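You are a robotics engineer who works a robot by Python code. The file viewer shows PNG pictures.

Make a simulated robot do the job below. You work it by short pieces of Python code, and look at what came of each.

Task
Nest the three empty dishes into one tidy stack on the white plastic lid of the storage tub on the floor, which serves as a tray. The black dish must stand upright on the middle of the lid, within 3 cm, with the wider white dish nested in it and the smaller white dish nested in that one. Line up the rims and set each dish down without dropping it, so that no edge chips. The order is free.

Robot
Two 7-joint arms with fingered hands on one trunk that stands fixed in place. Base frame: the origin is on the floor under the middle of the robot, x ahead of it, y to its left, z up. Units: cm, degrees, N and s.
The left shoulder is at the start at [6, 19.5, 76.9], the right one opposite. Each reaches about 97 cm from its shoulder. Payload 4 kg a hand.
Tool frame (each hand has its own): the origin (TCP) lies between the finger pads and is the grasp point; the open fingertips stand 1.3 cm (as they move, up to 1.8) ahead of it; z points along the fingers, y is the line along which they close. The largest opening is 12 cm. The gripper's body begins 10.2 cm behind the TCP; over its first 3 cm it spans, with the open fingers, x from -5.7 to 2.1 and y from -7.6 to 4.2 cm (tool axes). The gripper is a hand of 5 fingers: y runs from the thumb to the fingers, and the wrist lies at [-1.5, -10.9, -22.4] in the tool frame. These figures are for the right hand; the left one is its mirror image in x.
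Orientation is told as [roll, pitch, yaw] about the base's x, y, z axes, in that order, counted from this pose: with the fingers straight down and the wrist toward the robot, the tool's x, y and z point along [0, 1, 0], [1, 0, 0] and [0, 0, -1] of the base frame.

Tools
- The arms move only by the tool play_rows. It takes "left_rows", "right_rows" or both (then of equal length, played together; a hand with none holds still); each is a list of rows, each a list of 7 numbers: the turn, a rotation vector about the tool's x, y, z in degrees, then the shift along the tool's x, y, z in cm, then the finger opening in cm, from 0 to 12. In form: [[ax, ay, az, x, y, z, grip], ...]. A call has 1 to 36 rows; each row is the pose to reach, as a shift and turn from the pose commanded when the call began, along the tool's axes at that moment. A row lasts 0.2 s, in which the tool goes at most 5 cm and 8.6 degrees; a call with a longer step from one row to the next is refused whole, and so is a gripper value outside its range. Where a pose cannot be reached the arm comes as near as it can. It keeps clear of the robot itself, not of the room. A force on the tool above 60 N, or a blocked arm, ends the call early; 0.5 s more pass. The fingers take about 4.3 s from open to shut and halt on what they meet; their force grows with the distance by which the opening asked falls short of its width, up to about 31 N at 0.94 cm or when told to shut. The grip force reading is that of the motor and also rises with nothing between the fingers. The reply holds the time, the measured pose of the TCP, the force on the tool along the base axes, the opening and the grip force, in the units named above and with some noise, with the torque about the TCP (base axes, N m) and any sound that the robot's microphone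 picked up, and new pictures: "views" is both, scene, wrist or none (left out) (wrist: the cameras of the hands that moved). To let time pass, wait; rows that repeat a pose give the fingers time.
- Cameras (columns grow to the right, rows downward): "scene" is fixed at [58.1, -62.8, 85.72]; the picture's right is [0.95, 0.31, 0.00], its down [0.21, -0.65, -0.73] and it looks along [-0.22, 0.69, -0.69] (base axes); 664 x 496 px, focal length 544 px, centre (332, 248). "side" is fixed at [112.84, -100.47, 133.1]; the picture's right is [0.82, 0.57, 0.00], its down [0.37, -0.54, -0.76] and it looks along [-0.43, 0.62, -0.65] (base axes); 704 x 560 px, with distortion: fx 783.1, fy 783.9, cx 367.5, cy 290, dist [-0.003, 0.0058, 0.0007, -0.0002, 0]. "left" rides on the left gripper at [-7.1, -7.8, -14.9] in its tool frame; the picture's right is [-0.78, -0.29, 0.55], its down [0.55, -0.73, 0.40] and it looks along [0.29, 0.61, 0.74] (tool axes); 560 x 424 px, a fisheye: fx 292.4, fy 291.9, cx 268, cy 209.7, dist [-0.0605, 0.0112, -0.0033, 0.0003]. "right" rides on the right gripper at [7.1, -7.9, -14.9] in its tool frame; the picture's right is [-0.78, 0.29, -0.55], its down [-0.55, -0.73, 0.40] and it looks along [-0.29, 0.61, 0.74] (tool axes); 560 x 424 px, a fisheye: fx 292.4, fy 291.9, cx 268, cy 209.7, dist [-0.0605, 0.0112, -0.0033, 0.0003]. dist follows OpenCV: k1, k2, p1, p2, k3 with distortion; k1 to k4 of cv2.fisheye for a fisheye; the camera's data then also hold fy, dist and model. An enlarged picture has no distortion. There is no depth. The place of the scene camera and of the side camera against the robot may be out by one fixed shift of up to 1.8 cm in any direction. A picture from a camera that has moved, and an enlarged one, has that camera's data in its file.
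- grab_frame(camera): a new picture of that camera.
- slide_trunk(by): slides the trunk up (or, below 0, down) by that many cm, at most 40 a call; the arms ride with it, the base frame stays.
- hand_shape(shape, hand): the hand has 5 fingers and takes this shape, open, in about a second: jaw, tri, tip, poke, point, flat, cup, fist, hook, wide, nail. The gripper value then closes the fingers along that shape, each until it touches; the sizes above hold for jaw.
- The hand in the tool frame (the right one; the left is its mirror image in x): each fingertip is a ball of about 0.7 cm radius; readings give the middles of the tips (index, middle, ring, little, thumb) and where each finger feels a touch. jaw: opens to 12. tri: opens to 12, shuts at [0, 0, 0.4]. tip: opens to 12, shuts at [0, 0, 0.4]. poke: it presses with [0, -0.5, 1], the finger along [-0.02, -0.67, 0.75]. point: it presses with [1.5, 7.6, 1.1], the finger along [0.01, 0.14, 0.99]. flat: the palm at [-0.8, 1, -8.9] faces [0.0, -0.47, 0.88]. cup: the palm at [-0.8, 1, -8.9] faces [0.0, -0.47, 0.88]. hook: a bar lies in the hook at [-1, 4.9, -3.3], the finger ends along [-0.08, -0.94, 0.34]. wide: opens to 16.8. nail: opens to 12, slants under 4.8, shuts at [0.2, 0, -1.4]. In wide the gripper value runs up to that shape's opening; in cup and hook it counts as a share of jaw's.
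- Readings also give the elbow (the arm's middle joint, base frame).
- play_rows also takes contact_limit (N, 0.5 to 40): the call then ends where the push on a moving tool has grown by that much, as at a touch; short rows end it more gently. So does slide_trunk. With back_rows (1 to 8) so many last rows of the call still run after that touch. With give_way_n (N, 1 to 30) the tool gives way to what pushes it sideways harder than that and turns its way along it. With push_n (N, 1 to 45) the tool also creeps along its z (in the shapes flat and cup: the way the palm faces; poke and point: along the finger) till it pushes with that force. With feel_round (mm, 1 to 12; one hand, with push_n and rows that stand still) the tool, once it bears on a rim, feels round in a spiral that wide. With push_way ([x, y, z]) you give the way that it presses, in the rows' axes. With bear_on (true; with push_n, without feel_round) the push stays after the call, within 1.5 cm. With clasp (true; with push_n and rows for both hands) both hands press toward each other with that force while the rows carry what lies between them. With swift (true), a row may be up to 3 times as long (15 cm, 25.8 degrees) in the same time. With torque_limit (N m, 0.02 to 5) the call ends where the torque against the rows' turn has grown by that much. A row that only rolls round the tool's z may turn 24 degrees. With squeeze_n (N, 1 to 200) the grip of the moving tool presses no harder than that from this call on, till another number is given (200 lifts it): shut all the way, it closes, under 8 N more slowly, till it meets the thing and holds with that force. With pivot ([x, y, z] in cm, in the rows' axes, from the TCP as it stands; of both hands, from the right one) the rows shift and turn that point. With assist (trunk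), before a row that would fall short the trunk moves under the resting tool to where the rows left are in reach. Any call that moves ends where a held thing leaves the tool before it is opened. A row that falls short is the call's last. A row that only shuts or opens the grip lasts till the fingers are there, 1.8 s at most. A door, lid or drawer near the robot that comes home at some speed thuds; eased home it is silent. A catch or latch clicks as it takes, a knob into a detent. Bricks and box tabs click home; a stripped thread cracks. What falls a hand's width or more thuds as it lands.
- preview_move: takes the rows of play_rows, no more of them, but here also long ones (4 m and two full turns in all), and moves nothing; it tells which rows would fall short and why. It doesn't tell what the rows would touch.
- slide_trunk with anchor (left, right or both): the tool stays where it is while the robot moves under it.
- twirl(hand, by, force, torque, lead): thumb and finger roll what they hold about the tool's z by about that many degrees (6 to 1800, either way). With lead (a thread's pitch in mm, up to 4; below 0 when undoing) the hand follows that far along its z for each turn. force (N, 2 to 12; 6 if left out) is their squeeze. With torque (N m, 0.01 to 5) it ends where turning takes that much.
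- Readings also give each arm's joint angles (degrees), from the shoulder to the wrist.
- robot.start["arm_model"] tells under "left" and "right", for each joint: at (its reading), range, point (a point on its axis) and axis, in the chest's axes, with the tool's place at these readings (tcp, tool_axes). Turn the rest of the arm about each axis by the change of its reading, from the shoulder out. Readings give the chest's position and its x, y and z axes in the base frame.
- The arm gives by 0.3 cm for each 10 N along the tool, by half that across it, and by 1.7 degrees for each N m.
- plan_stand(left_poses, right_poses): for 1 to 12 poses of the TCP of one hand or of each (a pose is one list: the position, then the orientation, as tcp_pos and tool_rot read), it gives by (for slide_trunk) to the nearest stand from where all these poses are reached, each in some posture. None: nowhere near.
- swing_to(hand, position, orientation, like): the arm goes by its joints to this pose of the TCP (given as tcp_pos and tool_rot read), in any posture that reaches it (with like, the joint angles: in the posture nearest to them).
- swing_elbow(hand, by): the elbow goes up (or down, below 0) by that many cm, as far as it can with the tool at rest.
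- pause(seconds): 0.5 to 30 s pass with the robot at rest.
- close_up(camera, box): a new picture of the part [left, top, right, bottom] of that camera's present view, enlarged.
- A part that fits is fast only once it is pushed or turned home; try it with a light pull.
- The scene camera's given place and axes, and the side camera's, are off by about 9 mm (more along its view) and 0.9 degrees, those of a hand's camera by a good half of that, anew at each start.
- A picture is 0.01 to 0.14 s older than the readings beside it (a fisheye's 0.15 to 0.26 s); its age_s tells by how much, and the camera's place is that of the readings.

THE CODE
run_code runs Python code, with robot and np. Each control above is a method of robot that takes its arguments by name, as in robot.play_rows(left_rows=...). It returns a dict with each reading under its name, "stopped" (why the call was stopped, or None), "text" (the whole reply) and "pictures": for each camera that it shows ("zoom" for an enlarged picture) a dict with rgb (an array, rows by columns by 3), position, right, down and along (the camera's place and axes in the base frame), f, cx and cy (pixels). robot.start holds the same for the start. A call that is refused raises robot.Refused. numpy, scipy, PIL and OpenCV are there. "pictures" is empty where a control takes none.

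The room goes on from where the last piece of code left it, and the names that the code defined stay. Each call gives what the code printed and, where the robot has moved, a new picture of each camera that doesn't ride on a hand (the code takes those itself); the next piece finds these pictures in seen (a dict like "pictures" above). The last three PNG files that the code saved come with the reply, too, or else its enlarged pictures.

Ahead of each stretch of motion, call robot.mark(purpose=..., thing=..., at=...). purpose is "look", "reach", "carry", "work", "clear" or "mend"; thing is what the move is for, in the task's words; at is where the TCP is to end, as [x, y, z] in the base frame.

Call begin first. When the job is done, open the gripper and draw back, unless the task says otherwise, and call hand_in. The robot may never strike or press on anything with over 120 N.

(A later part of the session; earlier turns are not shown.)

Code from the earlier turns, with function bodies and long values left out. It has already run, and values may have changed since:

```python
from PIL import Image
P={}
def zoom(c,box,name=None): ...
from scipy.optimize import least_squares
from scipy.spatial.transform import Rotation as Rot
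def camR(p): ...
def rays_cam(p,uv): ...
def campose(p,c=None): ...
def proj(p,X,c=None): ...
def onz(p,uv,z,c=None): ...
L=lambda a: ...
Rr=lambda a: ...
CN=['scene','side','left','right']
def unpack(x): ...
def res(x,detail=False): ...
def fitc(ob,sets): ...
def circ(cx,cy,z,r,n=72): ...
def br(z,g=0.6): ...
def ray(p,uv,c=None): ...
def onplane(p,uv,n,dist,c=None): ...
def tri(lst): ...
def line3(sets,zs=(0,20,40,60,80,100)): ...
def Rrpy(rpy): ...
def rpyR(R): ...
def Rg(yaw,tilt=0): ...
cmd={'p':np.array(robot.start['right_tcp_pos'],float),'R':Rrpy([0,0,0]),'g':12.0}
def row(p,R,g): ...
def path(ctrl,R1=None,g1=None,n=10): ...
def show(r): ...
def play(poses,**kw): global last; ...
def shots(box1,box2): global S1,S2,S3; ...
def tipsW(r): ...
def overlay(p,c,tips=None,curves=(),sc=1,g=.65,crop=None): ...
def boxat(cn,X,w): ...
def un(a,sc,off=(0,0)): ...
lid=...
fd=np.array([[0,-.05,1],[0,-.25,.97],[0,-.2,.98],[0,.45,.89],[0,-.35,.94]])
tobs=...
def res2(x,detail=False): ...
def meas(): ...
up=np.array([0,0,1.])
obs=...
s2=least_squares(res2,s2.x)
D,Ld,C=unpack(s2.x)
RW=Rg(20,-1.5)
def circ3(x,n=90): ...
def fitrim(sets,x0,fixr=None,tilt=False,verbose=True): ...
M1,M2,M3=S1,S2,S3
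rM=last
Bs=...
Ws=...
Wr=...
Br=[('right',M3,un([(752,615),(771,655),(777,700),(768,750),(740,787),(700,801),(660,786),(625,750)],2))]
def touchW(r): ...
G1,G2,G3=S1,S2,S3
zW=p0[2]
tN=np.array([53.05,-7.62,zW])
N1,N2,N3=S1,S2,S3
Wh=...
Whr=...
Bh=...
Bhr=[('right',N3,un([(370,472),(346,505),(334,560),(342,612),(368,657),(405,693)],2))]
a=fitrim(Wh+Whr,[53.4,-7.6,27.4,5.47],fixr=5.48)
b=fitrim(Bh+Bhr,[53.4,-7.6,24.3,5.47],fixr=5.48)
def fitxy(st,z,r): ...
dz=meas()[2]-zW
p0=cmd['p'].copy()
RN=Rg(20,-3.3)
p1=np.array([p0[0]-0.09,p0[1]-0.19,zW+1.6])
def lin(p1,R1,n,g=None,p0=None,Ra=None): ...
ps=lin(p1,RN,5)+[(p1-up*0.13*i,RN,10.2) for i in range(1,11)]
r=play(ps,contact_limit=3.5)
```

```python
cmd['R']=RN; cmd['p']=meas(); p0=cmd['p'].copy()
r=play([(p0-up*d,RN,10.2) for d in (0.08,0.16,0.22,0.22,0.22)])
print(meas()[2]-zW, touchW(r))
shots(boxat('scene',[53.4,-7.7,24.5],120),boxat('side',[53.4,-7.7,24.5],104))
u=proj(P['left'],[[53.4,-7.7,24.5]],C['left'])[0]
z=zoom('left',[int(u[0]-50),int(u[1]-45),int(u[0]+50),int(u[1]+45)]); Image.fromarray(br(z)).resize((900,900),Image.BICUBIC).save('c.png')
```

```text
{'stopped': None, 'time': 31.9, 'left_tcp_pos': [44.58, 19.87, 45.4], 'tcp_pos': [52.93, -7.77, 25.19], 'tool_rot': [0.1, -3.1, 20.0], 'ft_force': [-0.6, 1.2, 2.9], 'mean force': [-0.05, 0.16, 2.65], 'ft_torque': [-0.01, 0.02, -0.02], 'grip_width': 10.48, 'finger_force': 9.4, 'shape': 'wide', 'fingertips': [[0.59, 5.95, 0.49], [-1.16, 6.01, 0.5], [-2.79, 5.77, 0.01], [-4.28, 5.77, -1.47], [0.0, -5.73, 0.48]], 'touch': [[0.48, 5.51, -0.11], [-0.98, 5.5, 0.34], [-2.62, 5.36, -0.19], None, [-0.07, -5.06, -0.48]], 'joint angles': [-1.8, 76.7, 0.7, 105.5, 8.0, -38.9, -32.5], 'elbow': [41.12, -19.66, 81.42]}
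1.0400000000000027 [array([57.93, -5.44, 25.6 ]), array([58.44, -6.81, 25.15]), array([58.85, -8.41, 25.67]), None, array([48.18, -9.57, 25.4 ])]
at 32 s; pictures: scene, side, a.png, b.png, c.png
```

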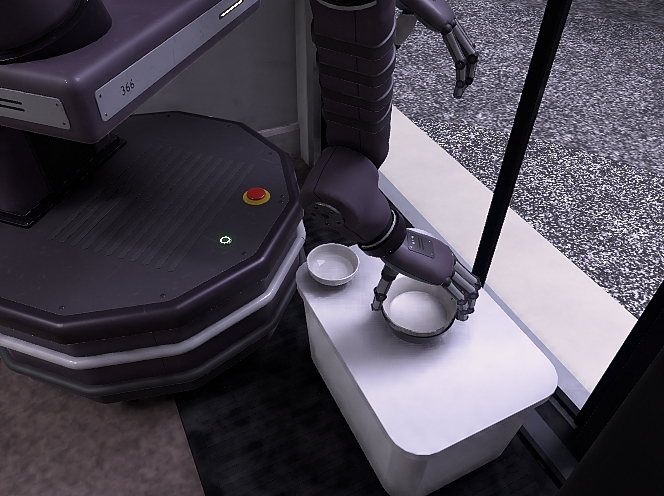

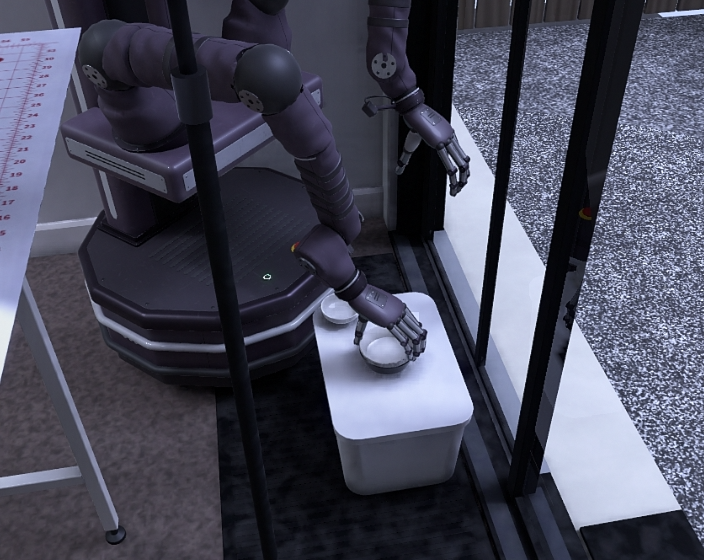

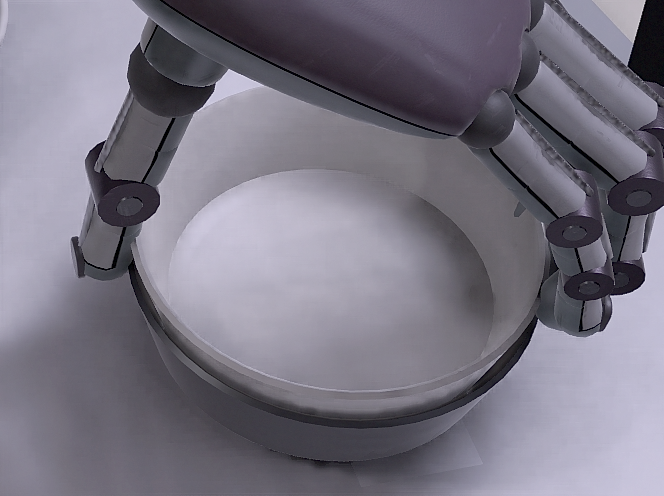

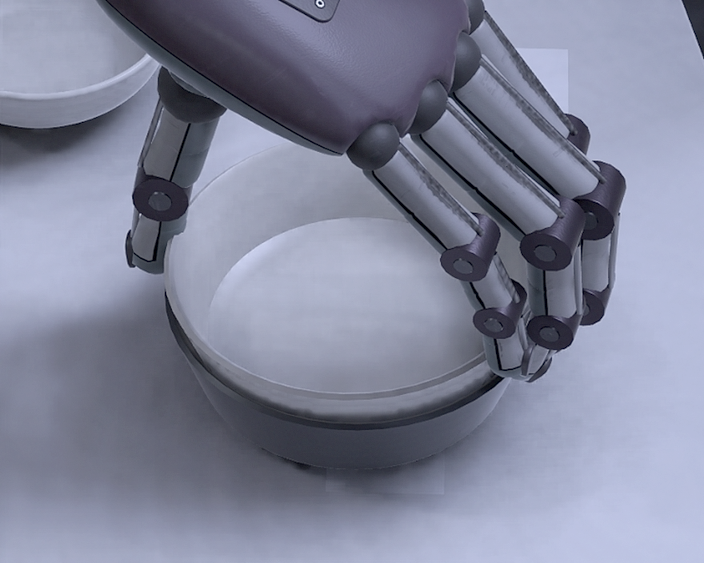

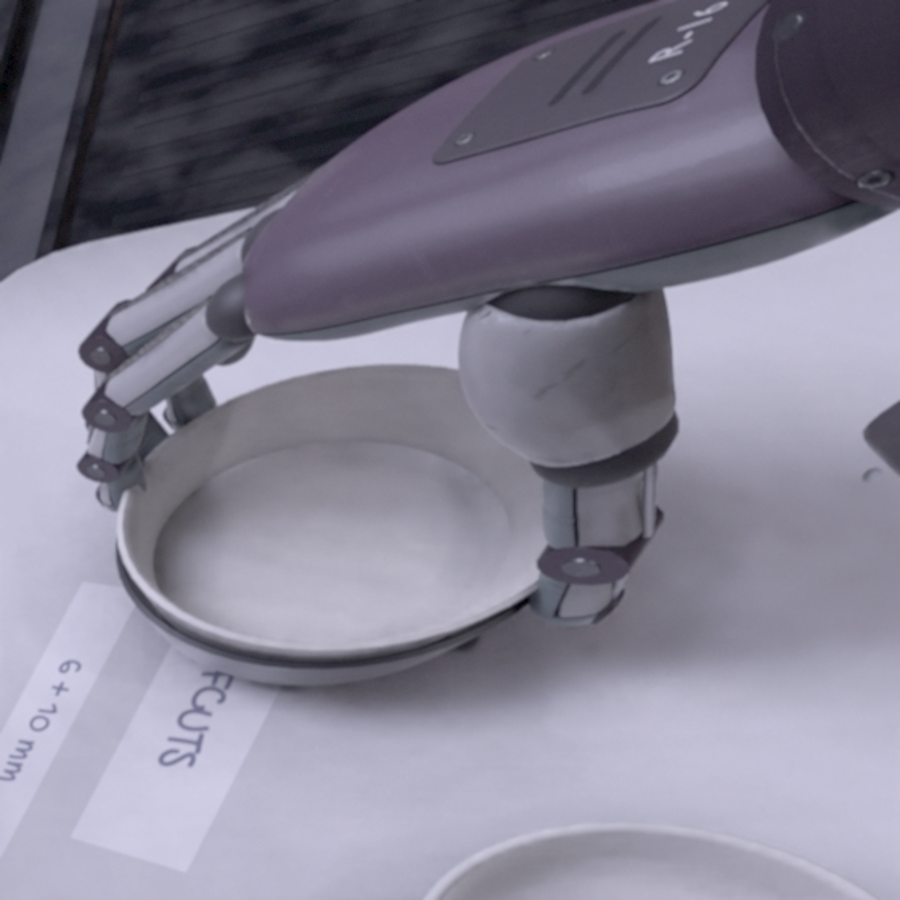

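```python
p0=cmd['p'].copy()
robot.mark(purpose='clear',thing='wider white dish',at=[float(v) for v in meas()])
r=play([(p0,RN,g) for g in (10.55,10.9,11.25,11.6,12.0,12.5)])
print([l for l in r['text'].split('\n') if not l.startswith(('left','right'))])
shots(boxat('scene',[53.4,-7.7,24.5],120),boxat('side',[53.4,-7.7,24.5],104))
z=zoom('scene',[230,170,430,330]); Image.fromarray(br(z)).save('c.png'); ZB=z
```

```text
{'stopped': None, 'time': 35.1, 'left_tcp_pos': [44.58, 19.87, 45.4], 'tcp_pos': [53.05, -7.79, 25.19], 'tool_rot': [0.1, -3.1, 20.0], 'ft_force': [0.0, -0.2, -0.4], 'mean force': [0.0, -0.04, 0.42], 'ft_torque': [0.01, 0.0, -0.02], 'grip_width': 12.53, 'finger_force': 0.2, 'shape': 'wide', 'fingertips': [[0.56, 7.0, 0.25], [-1.17, 6.99, 0.26], [-2.83, 6.98, -0.03], [-4.32, 7.05, -2.03], [-0.03, -7.02, 0.04]], 'joint angles': [-1.8, 76.9, 0.7, 105.2, 7.9, -38.9, -32.5], 'elbow': [41.16, -19.63, 81.33]}
['time: 35.1', 'trunk travel left (down, up): [-19.1, 39.9]', 'chest position: [-1.23, 0.07, 77.11]', 'chest axes: [[0.9999, 0.0, 0.0148], [0.0, 1.0, -0.0003], [-0.0148, 0.0003, 0.9999]]']
at 35 s; pictures: scene, side, a.png, b.png, c.png
```

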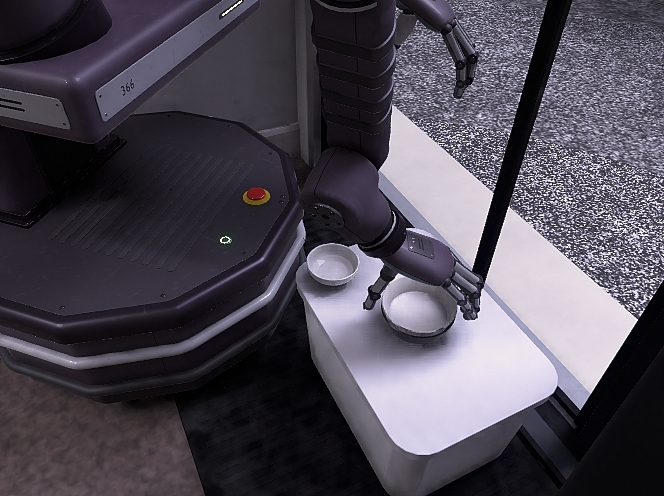

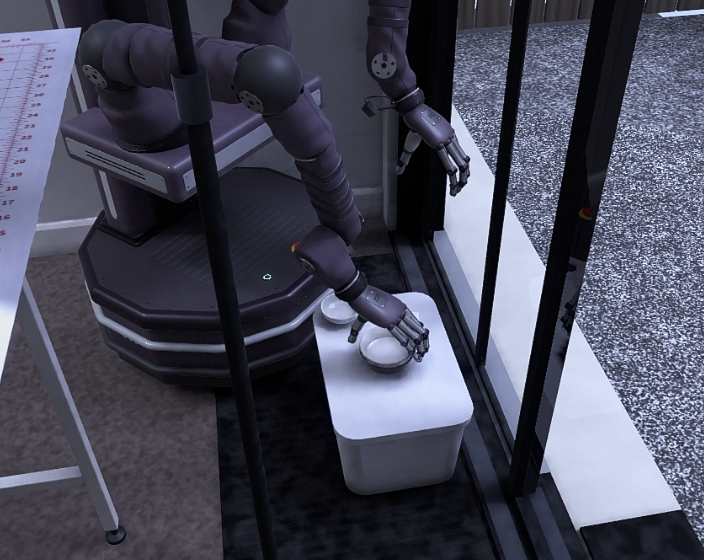

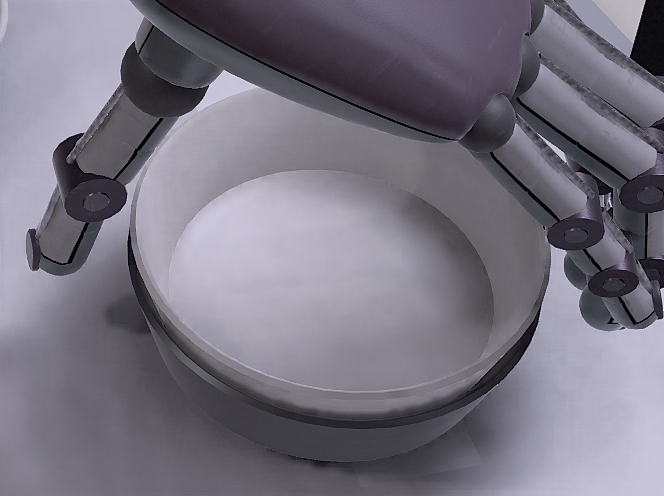

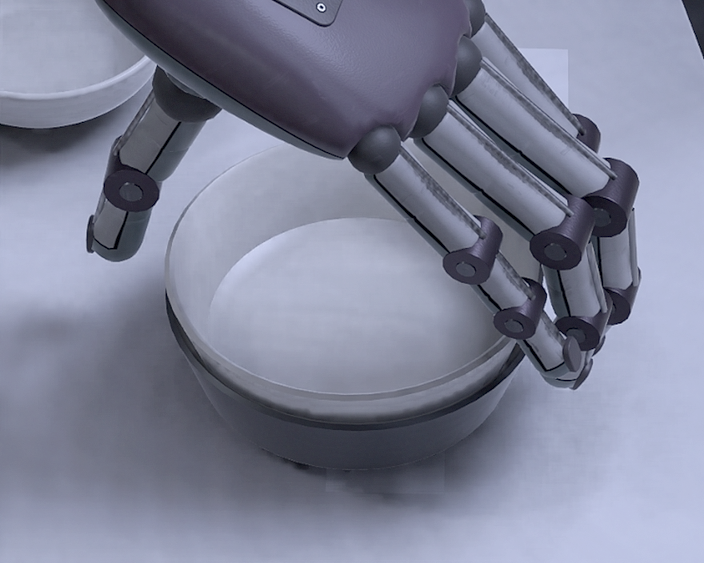

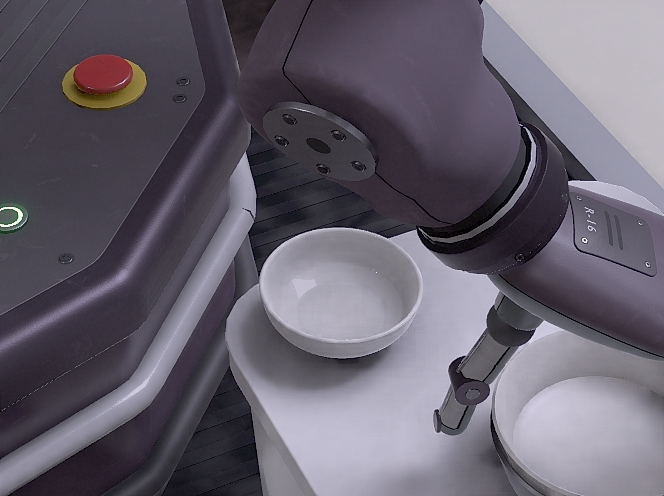

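```python
Ss=[(cn,p,pts) for ob,cn,p,pts in obs if ob=='S' and cn in('scene','side')]
Sf=fitrim(Ss,D['S'])
print('base corner',onz(ZB,[(130,300),(250,130)],24,C['scene']),onz(ZB,[(145,410),(255,210)],18.5,C['scene']))
print('shelf',tri([(P['scene'],(127,87),C['scene']),(P['side'],(202,172),C['side'])]))
RS=Rg(60,0)
tS=np.array([Sf[0],Sf[1],0])+RS[:,0]*0.2-RS[:,1]*0.25; tS[2]=24.8
cmd['p']=meas(); p0=cmd['p'].copy()
ps0=path([p0+4.5*up,p0+6*up,tS+6*up,tS+2.0*up],n=16)
rv=Rot.from_matrix(cmd['R'].T@RS).as_rotvec(); ps=[]
for i,(p,_,_) in enumerate(ps0):
    t=np.clip((i-2)/12,0,1); t=.5-.5*np.cos(np.pi*t)
    ps.append((p,cmd['R']@Rot.from_rotvec(rv*t).as_matrix(),12.5+(10.0-12.5)*t))
print(np.array([np.r_[q[0],rpyR(q[1])[2],q[2]] for q in ps]))
print(robot.preview_move(right_rows=[row(*q) for q in ps]+[row(tS,RS,10),row(tS+5*up,RS,8),row([53.2,-7.9,30],RS,8),row([53.2,-7.9,26.5],RS,8)])['text'])
```

```text
[38.37 -2.71 24.05  4.26  0.    0.  ] rms 0.05
base corner [[28.58 -7.5  24.  ]
 [29.45  7.3  24.  ]] [[30.05 -9.78 18.5 ]
 [29.9   6.68 18.5 ]]
shelf [ 18.76 -16.75  57.27]
[[53.05 -7.79 25.36 20.   12.5 ]
 [53.05 -7.79 25.85 20.   12.5 ]
 [53.02 -7.78 26.58 20.   12.5 ]
 [52.88 -7.73 27.45 20.68 12.46]
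 [52.5  -7.61 28.34 22.68 12.33]
 [51.7  -7.34 29.14 25.86 12.13]
 [50.32 -6.89 29.73 30.01 11.88]
 [48.37 -6.24 30.07 34.83 11.57]
 [46.   -5.45 30.11 40.01 11.25]
 [43.52 -4.63 29.85 45.18 10.93]
 [41.31 -3.9  29.35 50.   10.62]
 [39.65 -3.35 28.7  54.14 10.37]
 [38.64 -3.01 28.   57.32 10.17]
 [38.2  -2.87 27.38 59.32 10.04]
 [38.08 -2.83 26.95 60.   10.  ]
 [38.08 -2.83 26.8  60.   10.  ]]
every row is in reach
right fingertips at the last pose, as now bent (base frame): [[56.1, -1.5, 26.1], [57.6, -2.3, 26.1], [59.1, -3.2, 26.5], [60.4, -3.8, 28.4], [49.7, -13.9, 26.4]]
at 35 s; pictures: scene, side
```

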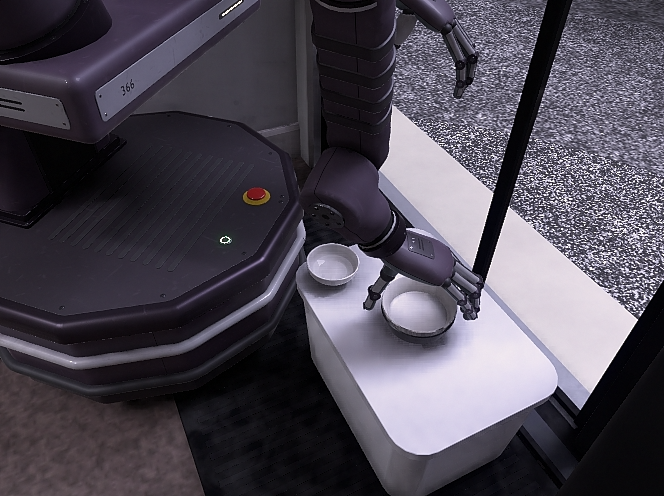

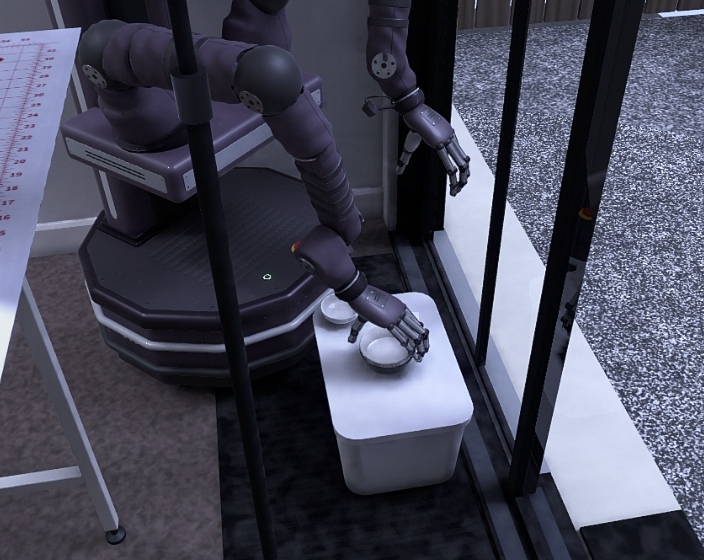

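```python
robot.mark(purpose='reach',thing='smaller white dish',at=[float(v) for v in tS])
r=play(ps); rS=r
Q1=zoom('scene',boxat('scene',[38.4,-2.8,24.5],110)); Q2=zoom('side',boxat('side',[38.4,-2.8,24.5],100)); Q3=robot.grab_frame(camera='right')['pictures']['right']
Q3z=zoom('right',[160,170,350,380]); Q4=robot.grab_frame(camera='left')['pictures']['left']
T=tipsW(r); print(T); cv=[circ3(Sf)]
overlay(Q1,C['scene'],T,cv,1.5).save('a.png');overlay(Q2,C['side'],T,cv,1.5).save('b.png');overlay(Q3z,C['right'],T,cv,2).save('c.png')
```

```text
{'stopped': None, 'time': 38.9, 'left_tcp_pos': [44.58, 19.87, 45.4], 'tcp_pos': [38.0, -2.58, 26.72], 'tool_rot': [0.0, 0.0, 60.0], 'ft_force': [0.7, 0.6, -0.3], 'ft_torque': [-0.03, 0.01, -0.02], 'grip_width': 9.95, 'finger_force': 0.0, 'shape': 'wide', 'fingertips': [[0.58, 5.68, 0.52], [-1.1, 5.71, 0.53], [-2.77, 5.83, -0.05], [-4.35, 6.09, -1.54], [-0.02, -5.69, 0.37]], 'joint angles': [-4.0, 74.0, 0.9, 125.7, -16.5, -38.8, -44.1], 'elbow': [40.76, -18.88, 83.51]}
[[40.34  2.63 26.2 ]
 [41.81  1.82 26.19]
 [43.31  1.08 26.77]
 [44.81  0.52 28.26]
 [35.17 -7.52 26.35]]
at 39 s; pictures: scene, side, a.png, b.png, c.png
```

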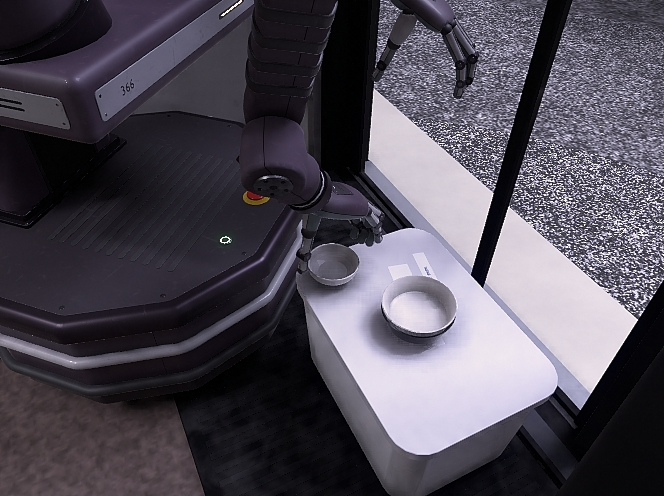

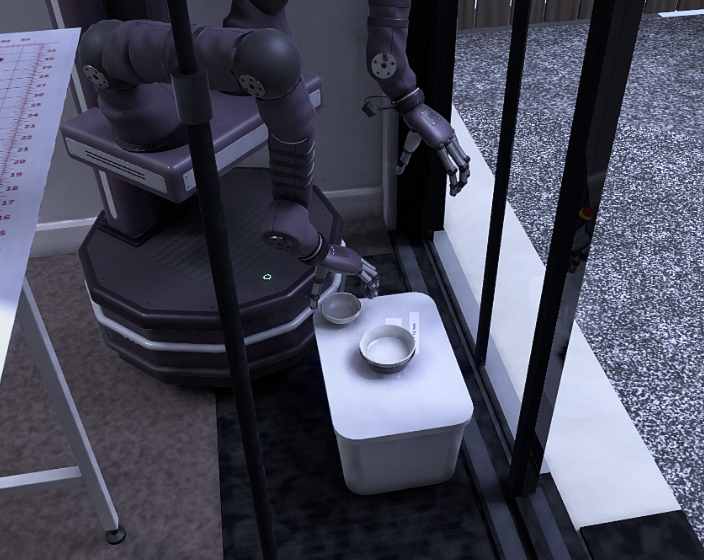

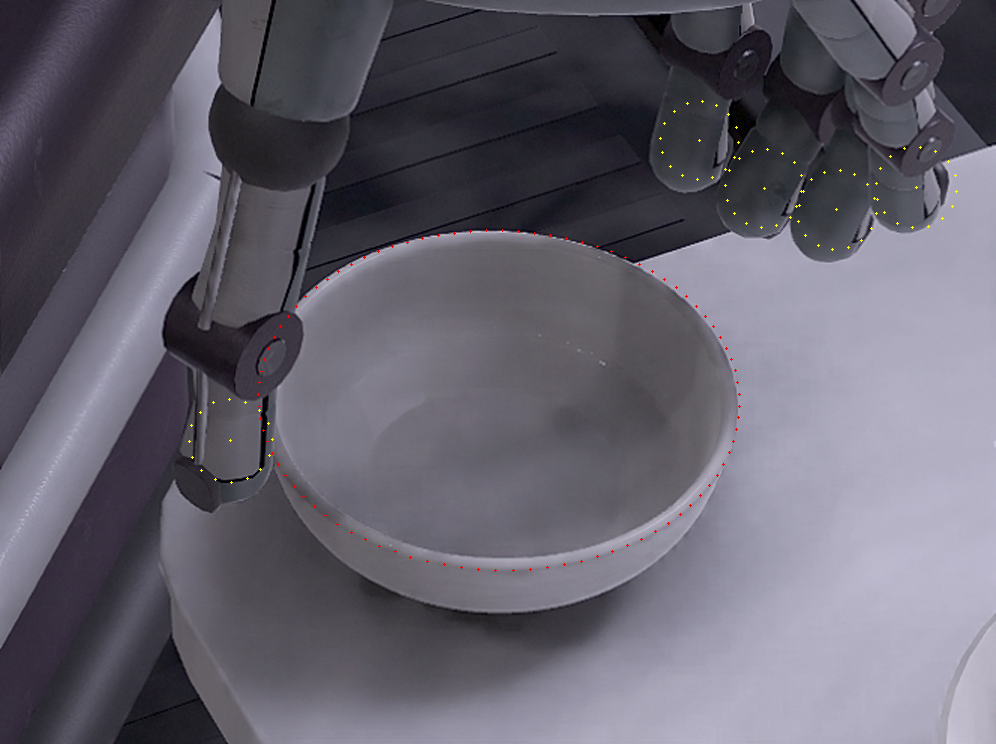

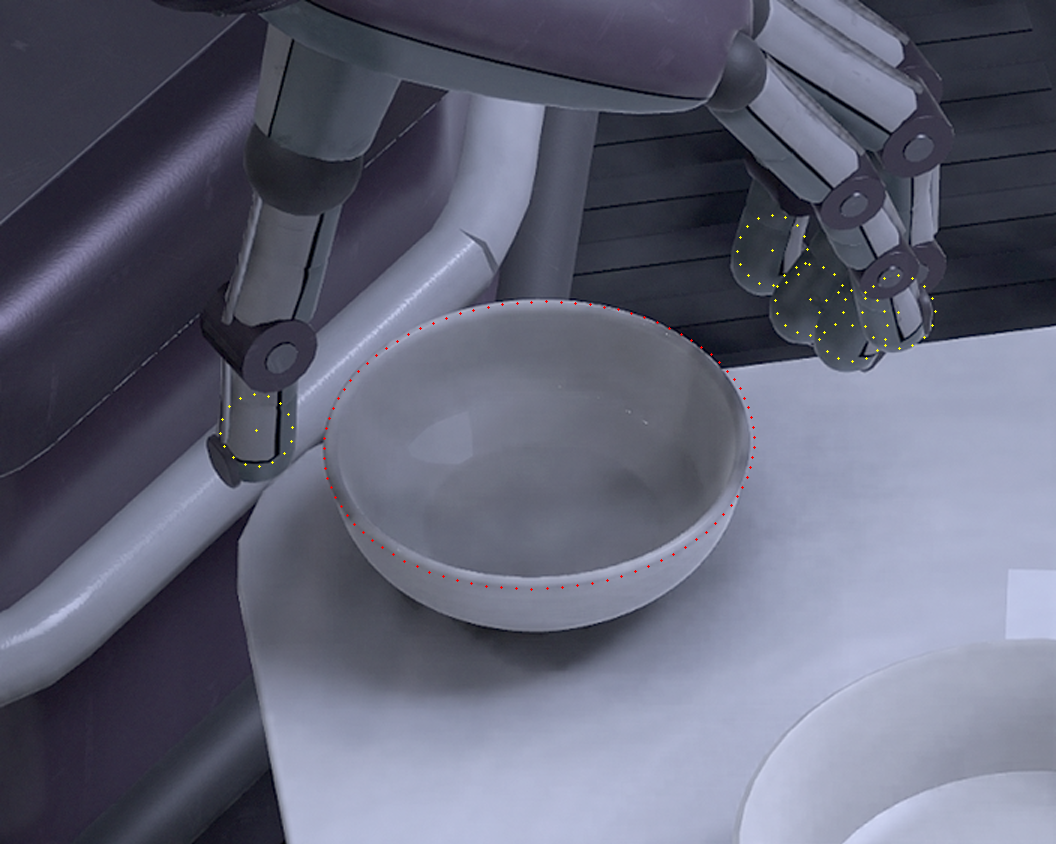

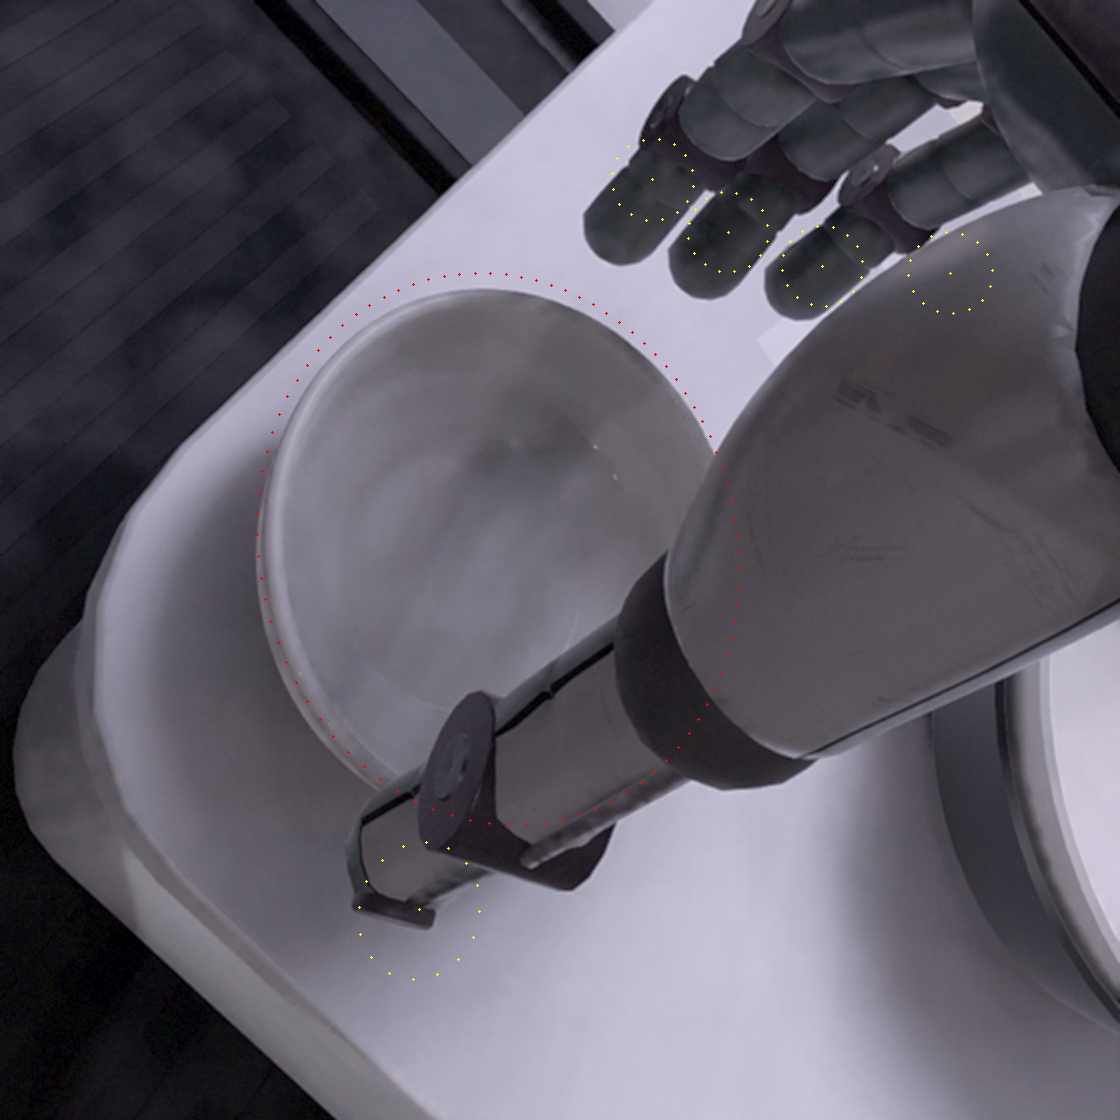

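```python
Q3b=robot.grab_frame(camera='right'); print({k:v for k,v in Q3b.items() if k!='pictures'}); Q3b=Q3b['pictures']['right']
Q3zb=zoom('right',[160,170,350,380])
for q in (Q3,Q3z,Q3b,Q3zb): print({k:v for k,v in q.items() if k in('position','f','cx','cy','age_s')})
a=overlay(Q3,C['right'],T,cv,3,crop=(150,160,370,400)); b=overlay(Q3b,C['right'],T,cv,3,crop=(150,160,370,400))
Image.fromarray(np.hstack([np.array(a),np.array(b)])).save('a.png')
overlay(Q3zb,C['right'],T,cv,2).save('b.png')
u=proj(P['left'],[[38.4,-2.8,25]],C['left'])[0]; print(u)
Q4=robot.grab_frame(camera='left')['pictures']['left']
overlay(Q4,C['left'],T,cv,5,crop=(400,100,560,300)).save('c.png')
```

```text
{'stopped': None, 'text': 'taken', 'taken': ''}
{'position': array([27.95, -6.04, 41.45]), 'f': 292.4, 'cx': 268.0, 'cy': 209.7, 'age_s': 0.22}
{'position': array([27.95, -6.04, 41.45]), 'f': 642.6, 'cx': 318.8, 'cy': 92.9, 'age_s': 0.22}
{'position': array([27.95, -6.04, 41.45]), 'f': 292.4, 'cx': 268.0, 'cy': 209.7, 'age_s': 0.22}
{'position': array([27.95, -6.04, 41.45]), 'f': 642.6, 'cx': 318.8, 'cy': 92.9, 'age_s': 0.22}
[529.42 242.4 ]
at 39 s; pictures: a.png, b.png, c.png
```

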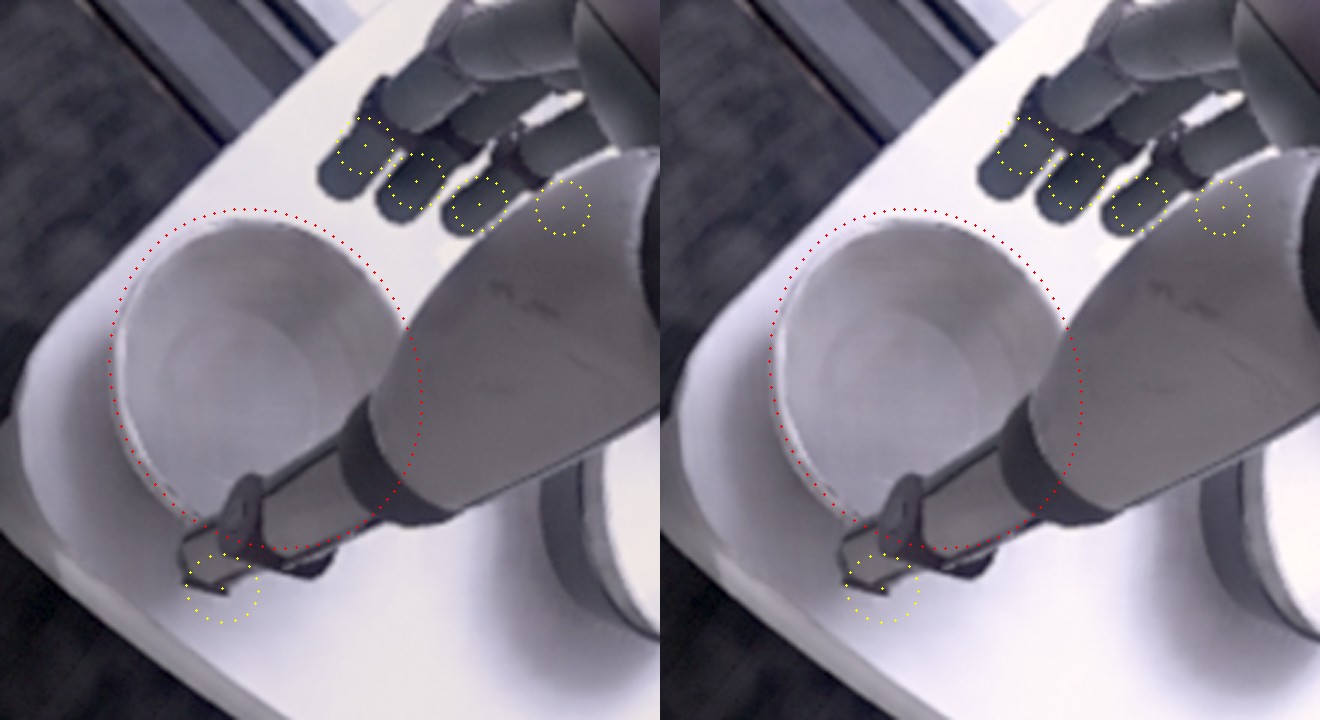

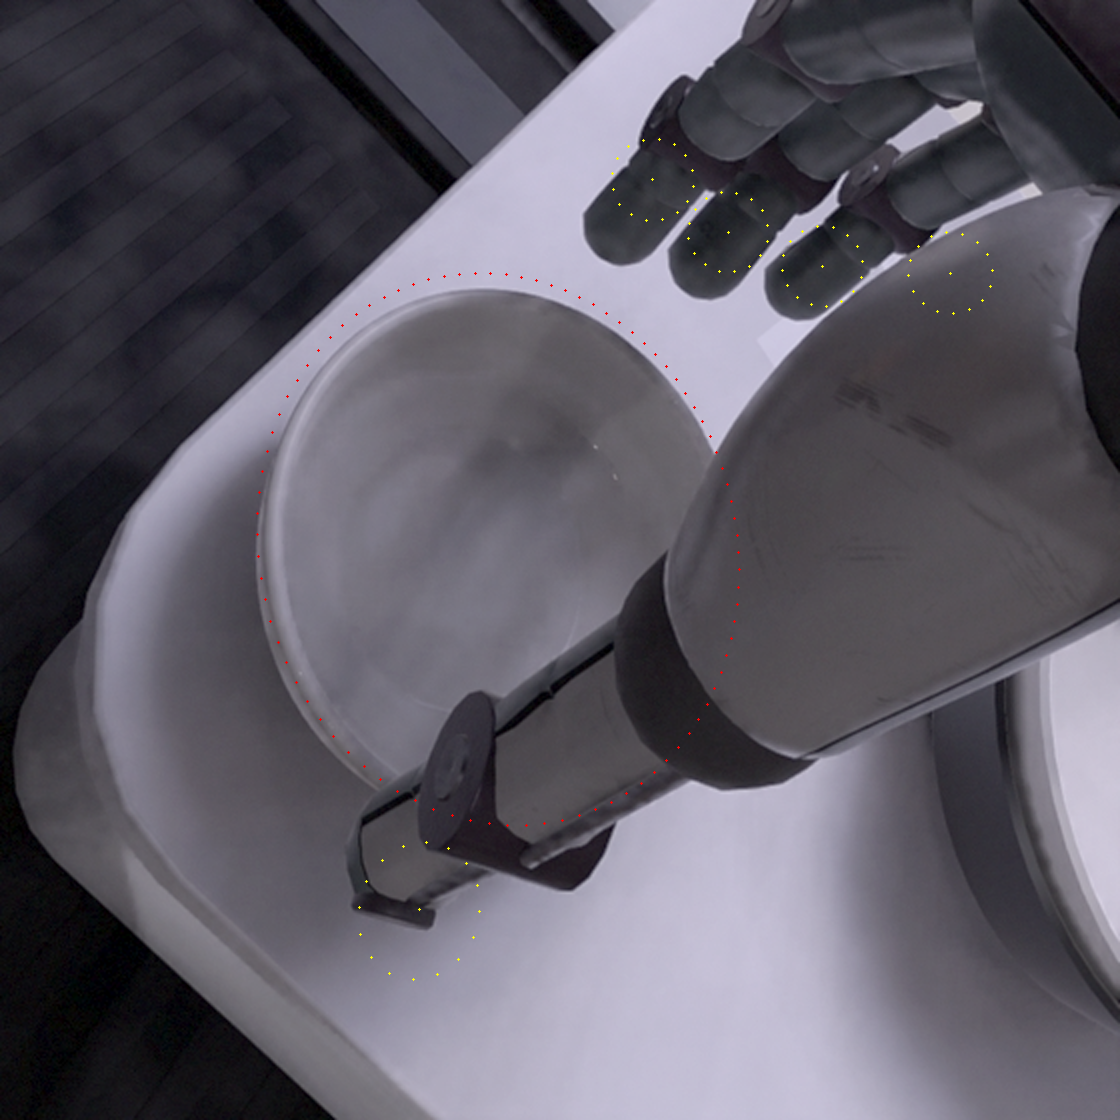

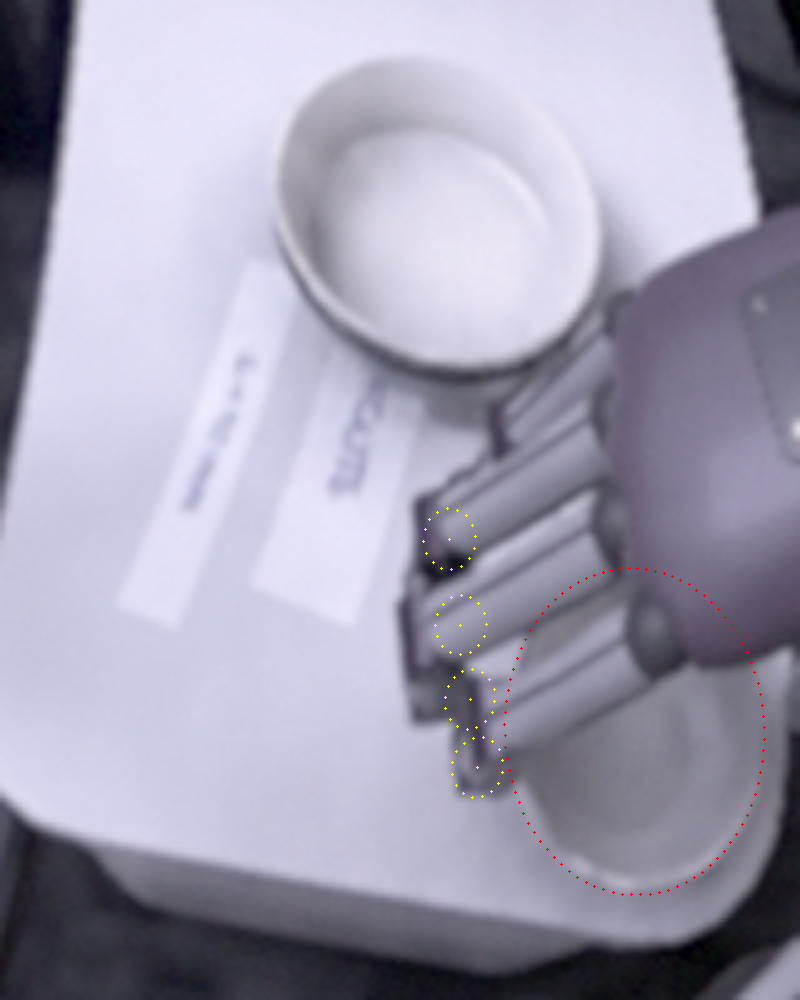

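```python
O=[o for o in obs]
O+=[('W',)+t for t in Ws+Wr]+[('B2',)+t for t in Bs+Bh+Bhr]+[('B2','right',M3,Br[0][2][:7])]
O+=[('S','scene',Q1,un([(300,302),(350,262),(420,238),(495,230),(570,239),(640,268),(700,317),(732,370),(738,410),(722,468),(670,522),(600,556),(510,570),(420,559),(340,524),(290,475)],1.5)),
('S','side',Q2,un([(324,445),(340,388),(390,338),(460,309),(540,298),(620,309),(690,341),(738,390),(754,440),(738,498),(690,547),(620,578),(540,589),(460,580),(390,550),(340,502)],1.5)),
('S','right',Q3z,un([(268,470),(285,412),(320,358),(370,317),(430,293),(480,288),(540,297),(600,324),(660,371),(705,433),(263,540),(272,615),(300,690),(345,752)],2)),
('S','right',N3,un([(5,622),(30,607),(65,602),(110,615),(155,650),(190,700),(207,760),(202,810),(185,840)],2))]
TM=tipsW(rM); TS=tipsW(rS)
TO=[t for t in tobs if t[0]!='right']+[('scene',M1,un((222,143),1.5),TM[4],RW@fd[4]),('side',M2,un((327,161),1.5),TM[4],RW@fd[4])]
for i,a,b in ((4,(228,460),(257,443)),(0,(687,154),(766,260)),(1,(757,199),(808,308)),(2,(829,223),(851,335)),(3,(908,196),(897,316))):
    TO+=[('scene',Q1,un(a,1.5),TS[i],RS@fd[i]),('side',Q2,un(b,1.5),TS[i],RS@fd[i])]
hp=[]
for o in O+lid:
    if o[1]=='right' and not any(o[2]['position'] is q or np.allclose(o[2]['position'],q) for q in hp): hp.append(o[2]['position'])
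def res3(x,detail=False):
    D_,Ld_,C_=unpack(x); D_['B2']=np.r_[x[43:46],x[3]]; E=x[46:].reshape(-1,6); out=[]
    def cc(cn,p):
        if cn!='right': return C_[cn]
        return C_[cn]+E[[np.allclose(p['position'],q) for q in hp].index(True)]
    for ob,cn,p,pts in O:
        d=D_[ob]; X=onz(p,pts,d[2],cc(cn,p)); e=np.hypot(X[:,0]-d[0],X[:,1]-d[1])-d[3]; out.append(e/0.08)
        if detail: print(ob,cn,e.mean().round(2),e.std().round(2))
    a=np.radians(Ld_[3]); u=np.array([np.cos(a),np.sin(a)]); v=np.array([-u[1],u[0]])
    for k,cn,p,pts in lid:
        X=onz(p,pts,Ld_[2],cc(cn,p))[:,:2]-Ld_[:2]; out.append([-X@u-Ld_[4],-X@v-Ld_[5],X@u-Ld_[4],X@v-Ld_[5]][k]/0.12)
    for n in CN:
        s_=(1.0,0.7) if n in('scene','side') else (0.35,0.35)
        out+= [C_[n][:3]/s_[0],C_[n][3:]/s_[1]]
    out+=[(E[:,:3]/0.13).ravel(),(E[:,3:]/0.25).ravel(),np.array([x[2]-24.42,x[6]-24.43,x[45]-24.47])/0.1]
    for cn,p,uv,T_,dv in TO:
        o,d=ray(p,[uv],C_[cn]); d=d[0]; X=T_+x[42]*dv-o; e=X-d*(X@d); out.append(e/0.15)
        if detail: print(cn,e)
    return np.concatenate(out)
s3=least_squares(res3,np.r_[s2.x,53.4,-7.8,24.4,np.zeros(6*len(hp))]); res3(s3.x,True); D,Ld,C=unpack(s3.x); print(D,Ld,C,s3.x[42:46]); print(s3.x[46:].reshape(-1,6)); print(np.sqrt(np.diag(np.linalg.inv(s3.jac.T@s3.jac)))[:15])
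U1=zoom('scene',boxat('scene',[53.4,-7.7,24.5],110)); U2=zoom('side',boxat('side',[53.4,-7.7,24.5],80))
u=proj(P['left'],[[53.4,-7.7,25]],C['left'])[0]; U4=zoom('left',[int(u[0]-40),int(u[1]-40),int(u[0]+40),int(u[1]+40)])
for z,n in ((U1,'a'),(U2,'b'),(U4,'c')): overlay(z,None,None,(),1.5,g=1).save(n+'.png')
```

```text
B scene 0.01 0.04
B side -0.01 0.03
B left -0.04 0.1
B right -0.0 0.06
W side 0.02 0.04
W scene 0.02 0.03
W left -0.04 0.06
W right 0.04 0.06
S scene 0.01 0.04
S side -0.01 0.05
S left 0.02 0.1
S right -0.01 0.03
B right -0.03 0.03
W right -0.0 0.04
W right -0.03 0.05
S right -0.02 0.07
W scene 0.01 0.04
W side 0.02 0.05
W right -0.02 0.03
B2 scene 0.03 0.06
B2 side 0.01 0.06
B2 scene 0.01 0.05
B2 side -0.0 0.05
B2 right -0.01 0.05
B2 right 0.03 0.09
S scene -0.02 0.04
S side 0.03 0.05
S right -0.01 0.05
S right -0.01 0.03
scene [-0.08 -0.05 -0.04]
scene [ 0.05 -0.04 -0.02]
side [-0.03 -0.04 -0.02]
side [-0.17 -0.04  0.04]
scene [-0.03 -0.11 -0.11]
scene [0.25 0.11 0.11]
side [ 0.02 -0.02 -0.04]
side [ 0.14  0.05 -0.06]
side [0.07 0.1  0.07]
side [ 0.09  0.04 -0.01]
scene [-0.12 -0.06 -0.04]
side [-0.05 -0.08 -0.04]
scene [-0.13  0.07  0.11]
side [-0.13 -0.01  0.09]
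scene [0.08 0.09 0.07]
side [0.03 0.06 0.04]
scene [-0.    0.02  0.03]
side [-0.04 -0.02  0.01]
scene [-0.01  0.05  0.05]
side [-0.06 -0.02  0.02]
scene [0.07 0.03 0.02]
side [ 0.03 -0.02 -0.04]
{'B': array([ 60.24, -10.57,  24.38,   5.46]), 'W': array([49.25,  5.06, 24.43,  5.48]), 'S': array([38.51, -2.79, 24.32,  4.24])} [53.45 -7.66 21.4  44.8  13.27 18.76] {'scene': array([-0.76, -0.81,  1.26,  0.05,  0.15, -1.52]), 'side': array([ 0.25, -0.94,  0.59, -0.01,  0.04,  0.55]), 'left': array([-0.75,  0.08, -0.5 ,  0.06,  0.08,  0.13]), 'right': array([ 0.64, -0.42, -0.67,  0.36, -0.04, -0.14])} [ 0.08 53.43 -7.76 24.47]
[[-0.07 -0.08 -0.01  0.04 -0.09 -0.09]
 [-0.18  0.07  0.05  0.01 -0.07 -0.04]
 [ 0.17 -0.01 -0.01  0.17 -0.02 -0.09]
 [ 0.17 -0.04 -0.07  0.03  0.06 -0.08]
 [-0.02  0.02 -0.   -0.13  0.05  0.2 ]
 [ 0.03 -0.02 -0.04  0.08  0.05  0.03]]
[0.06 0.1  0.06 0.01 0.05 0.1  0.06 0.01 0.05 0.1  0.06 0.01 0.06 0.1
 0.07]
at 39 s; pictures: a.png, b.png, c.png
```

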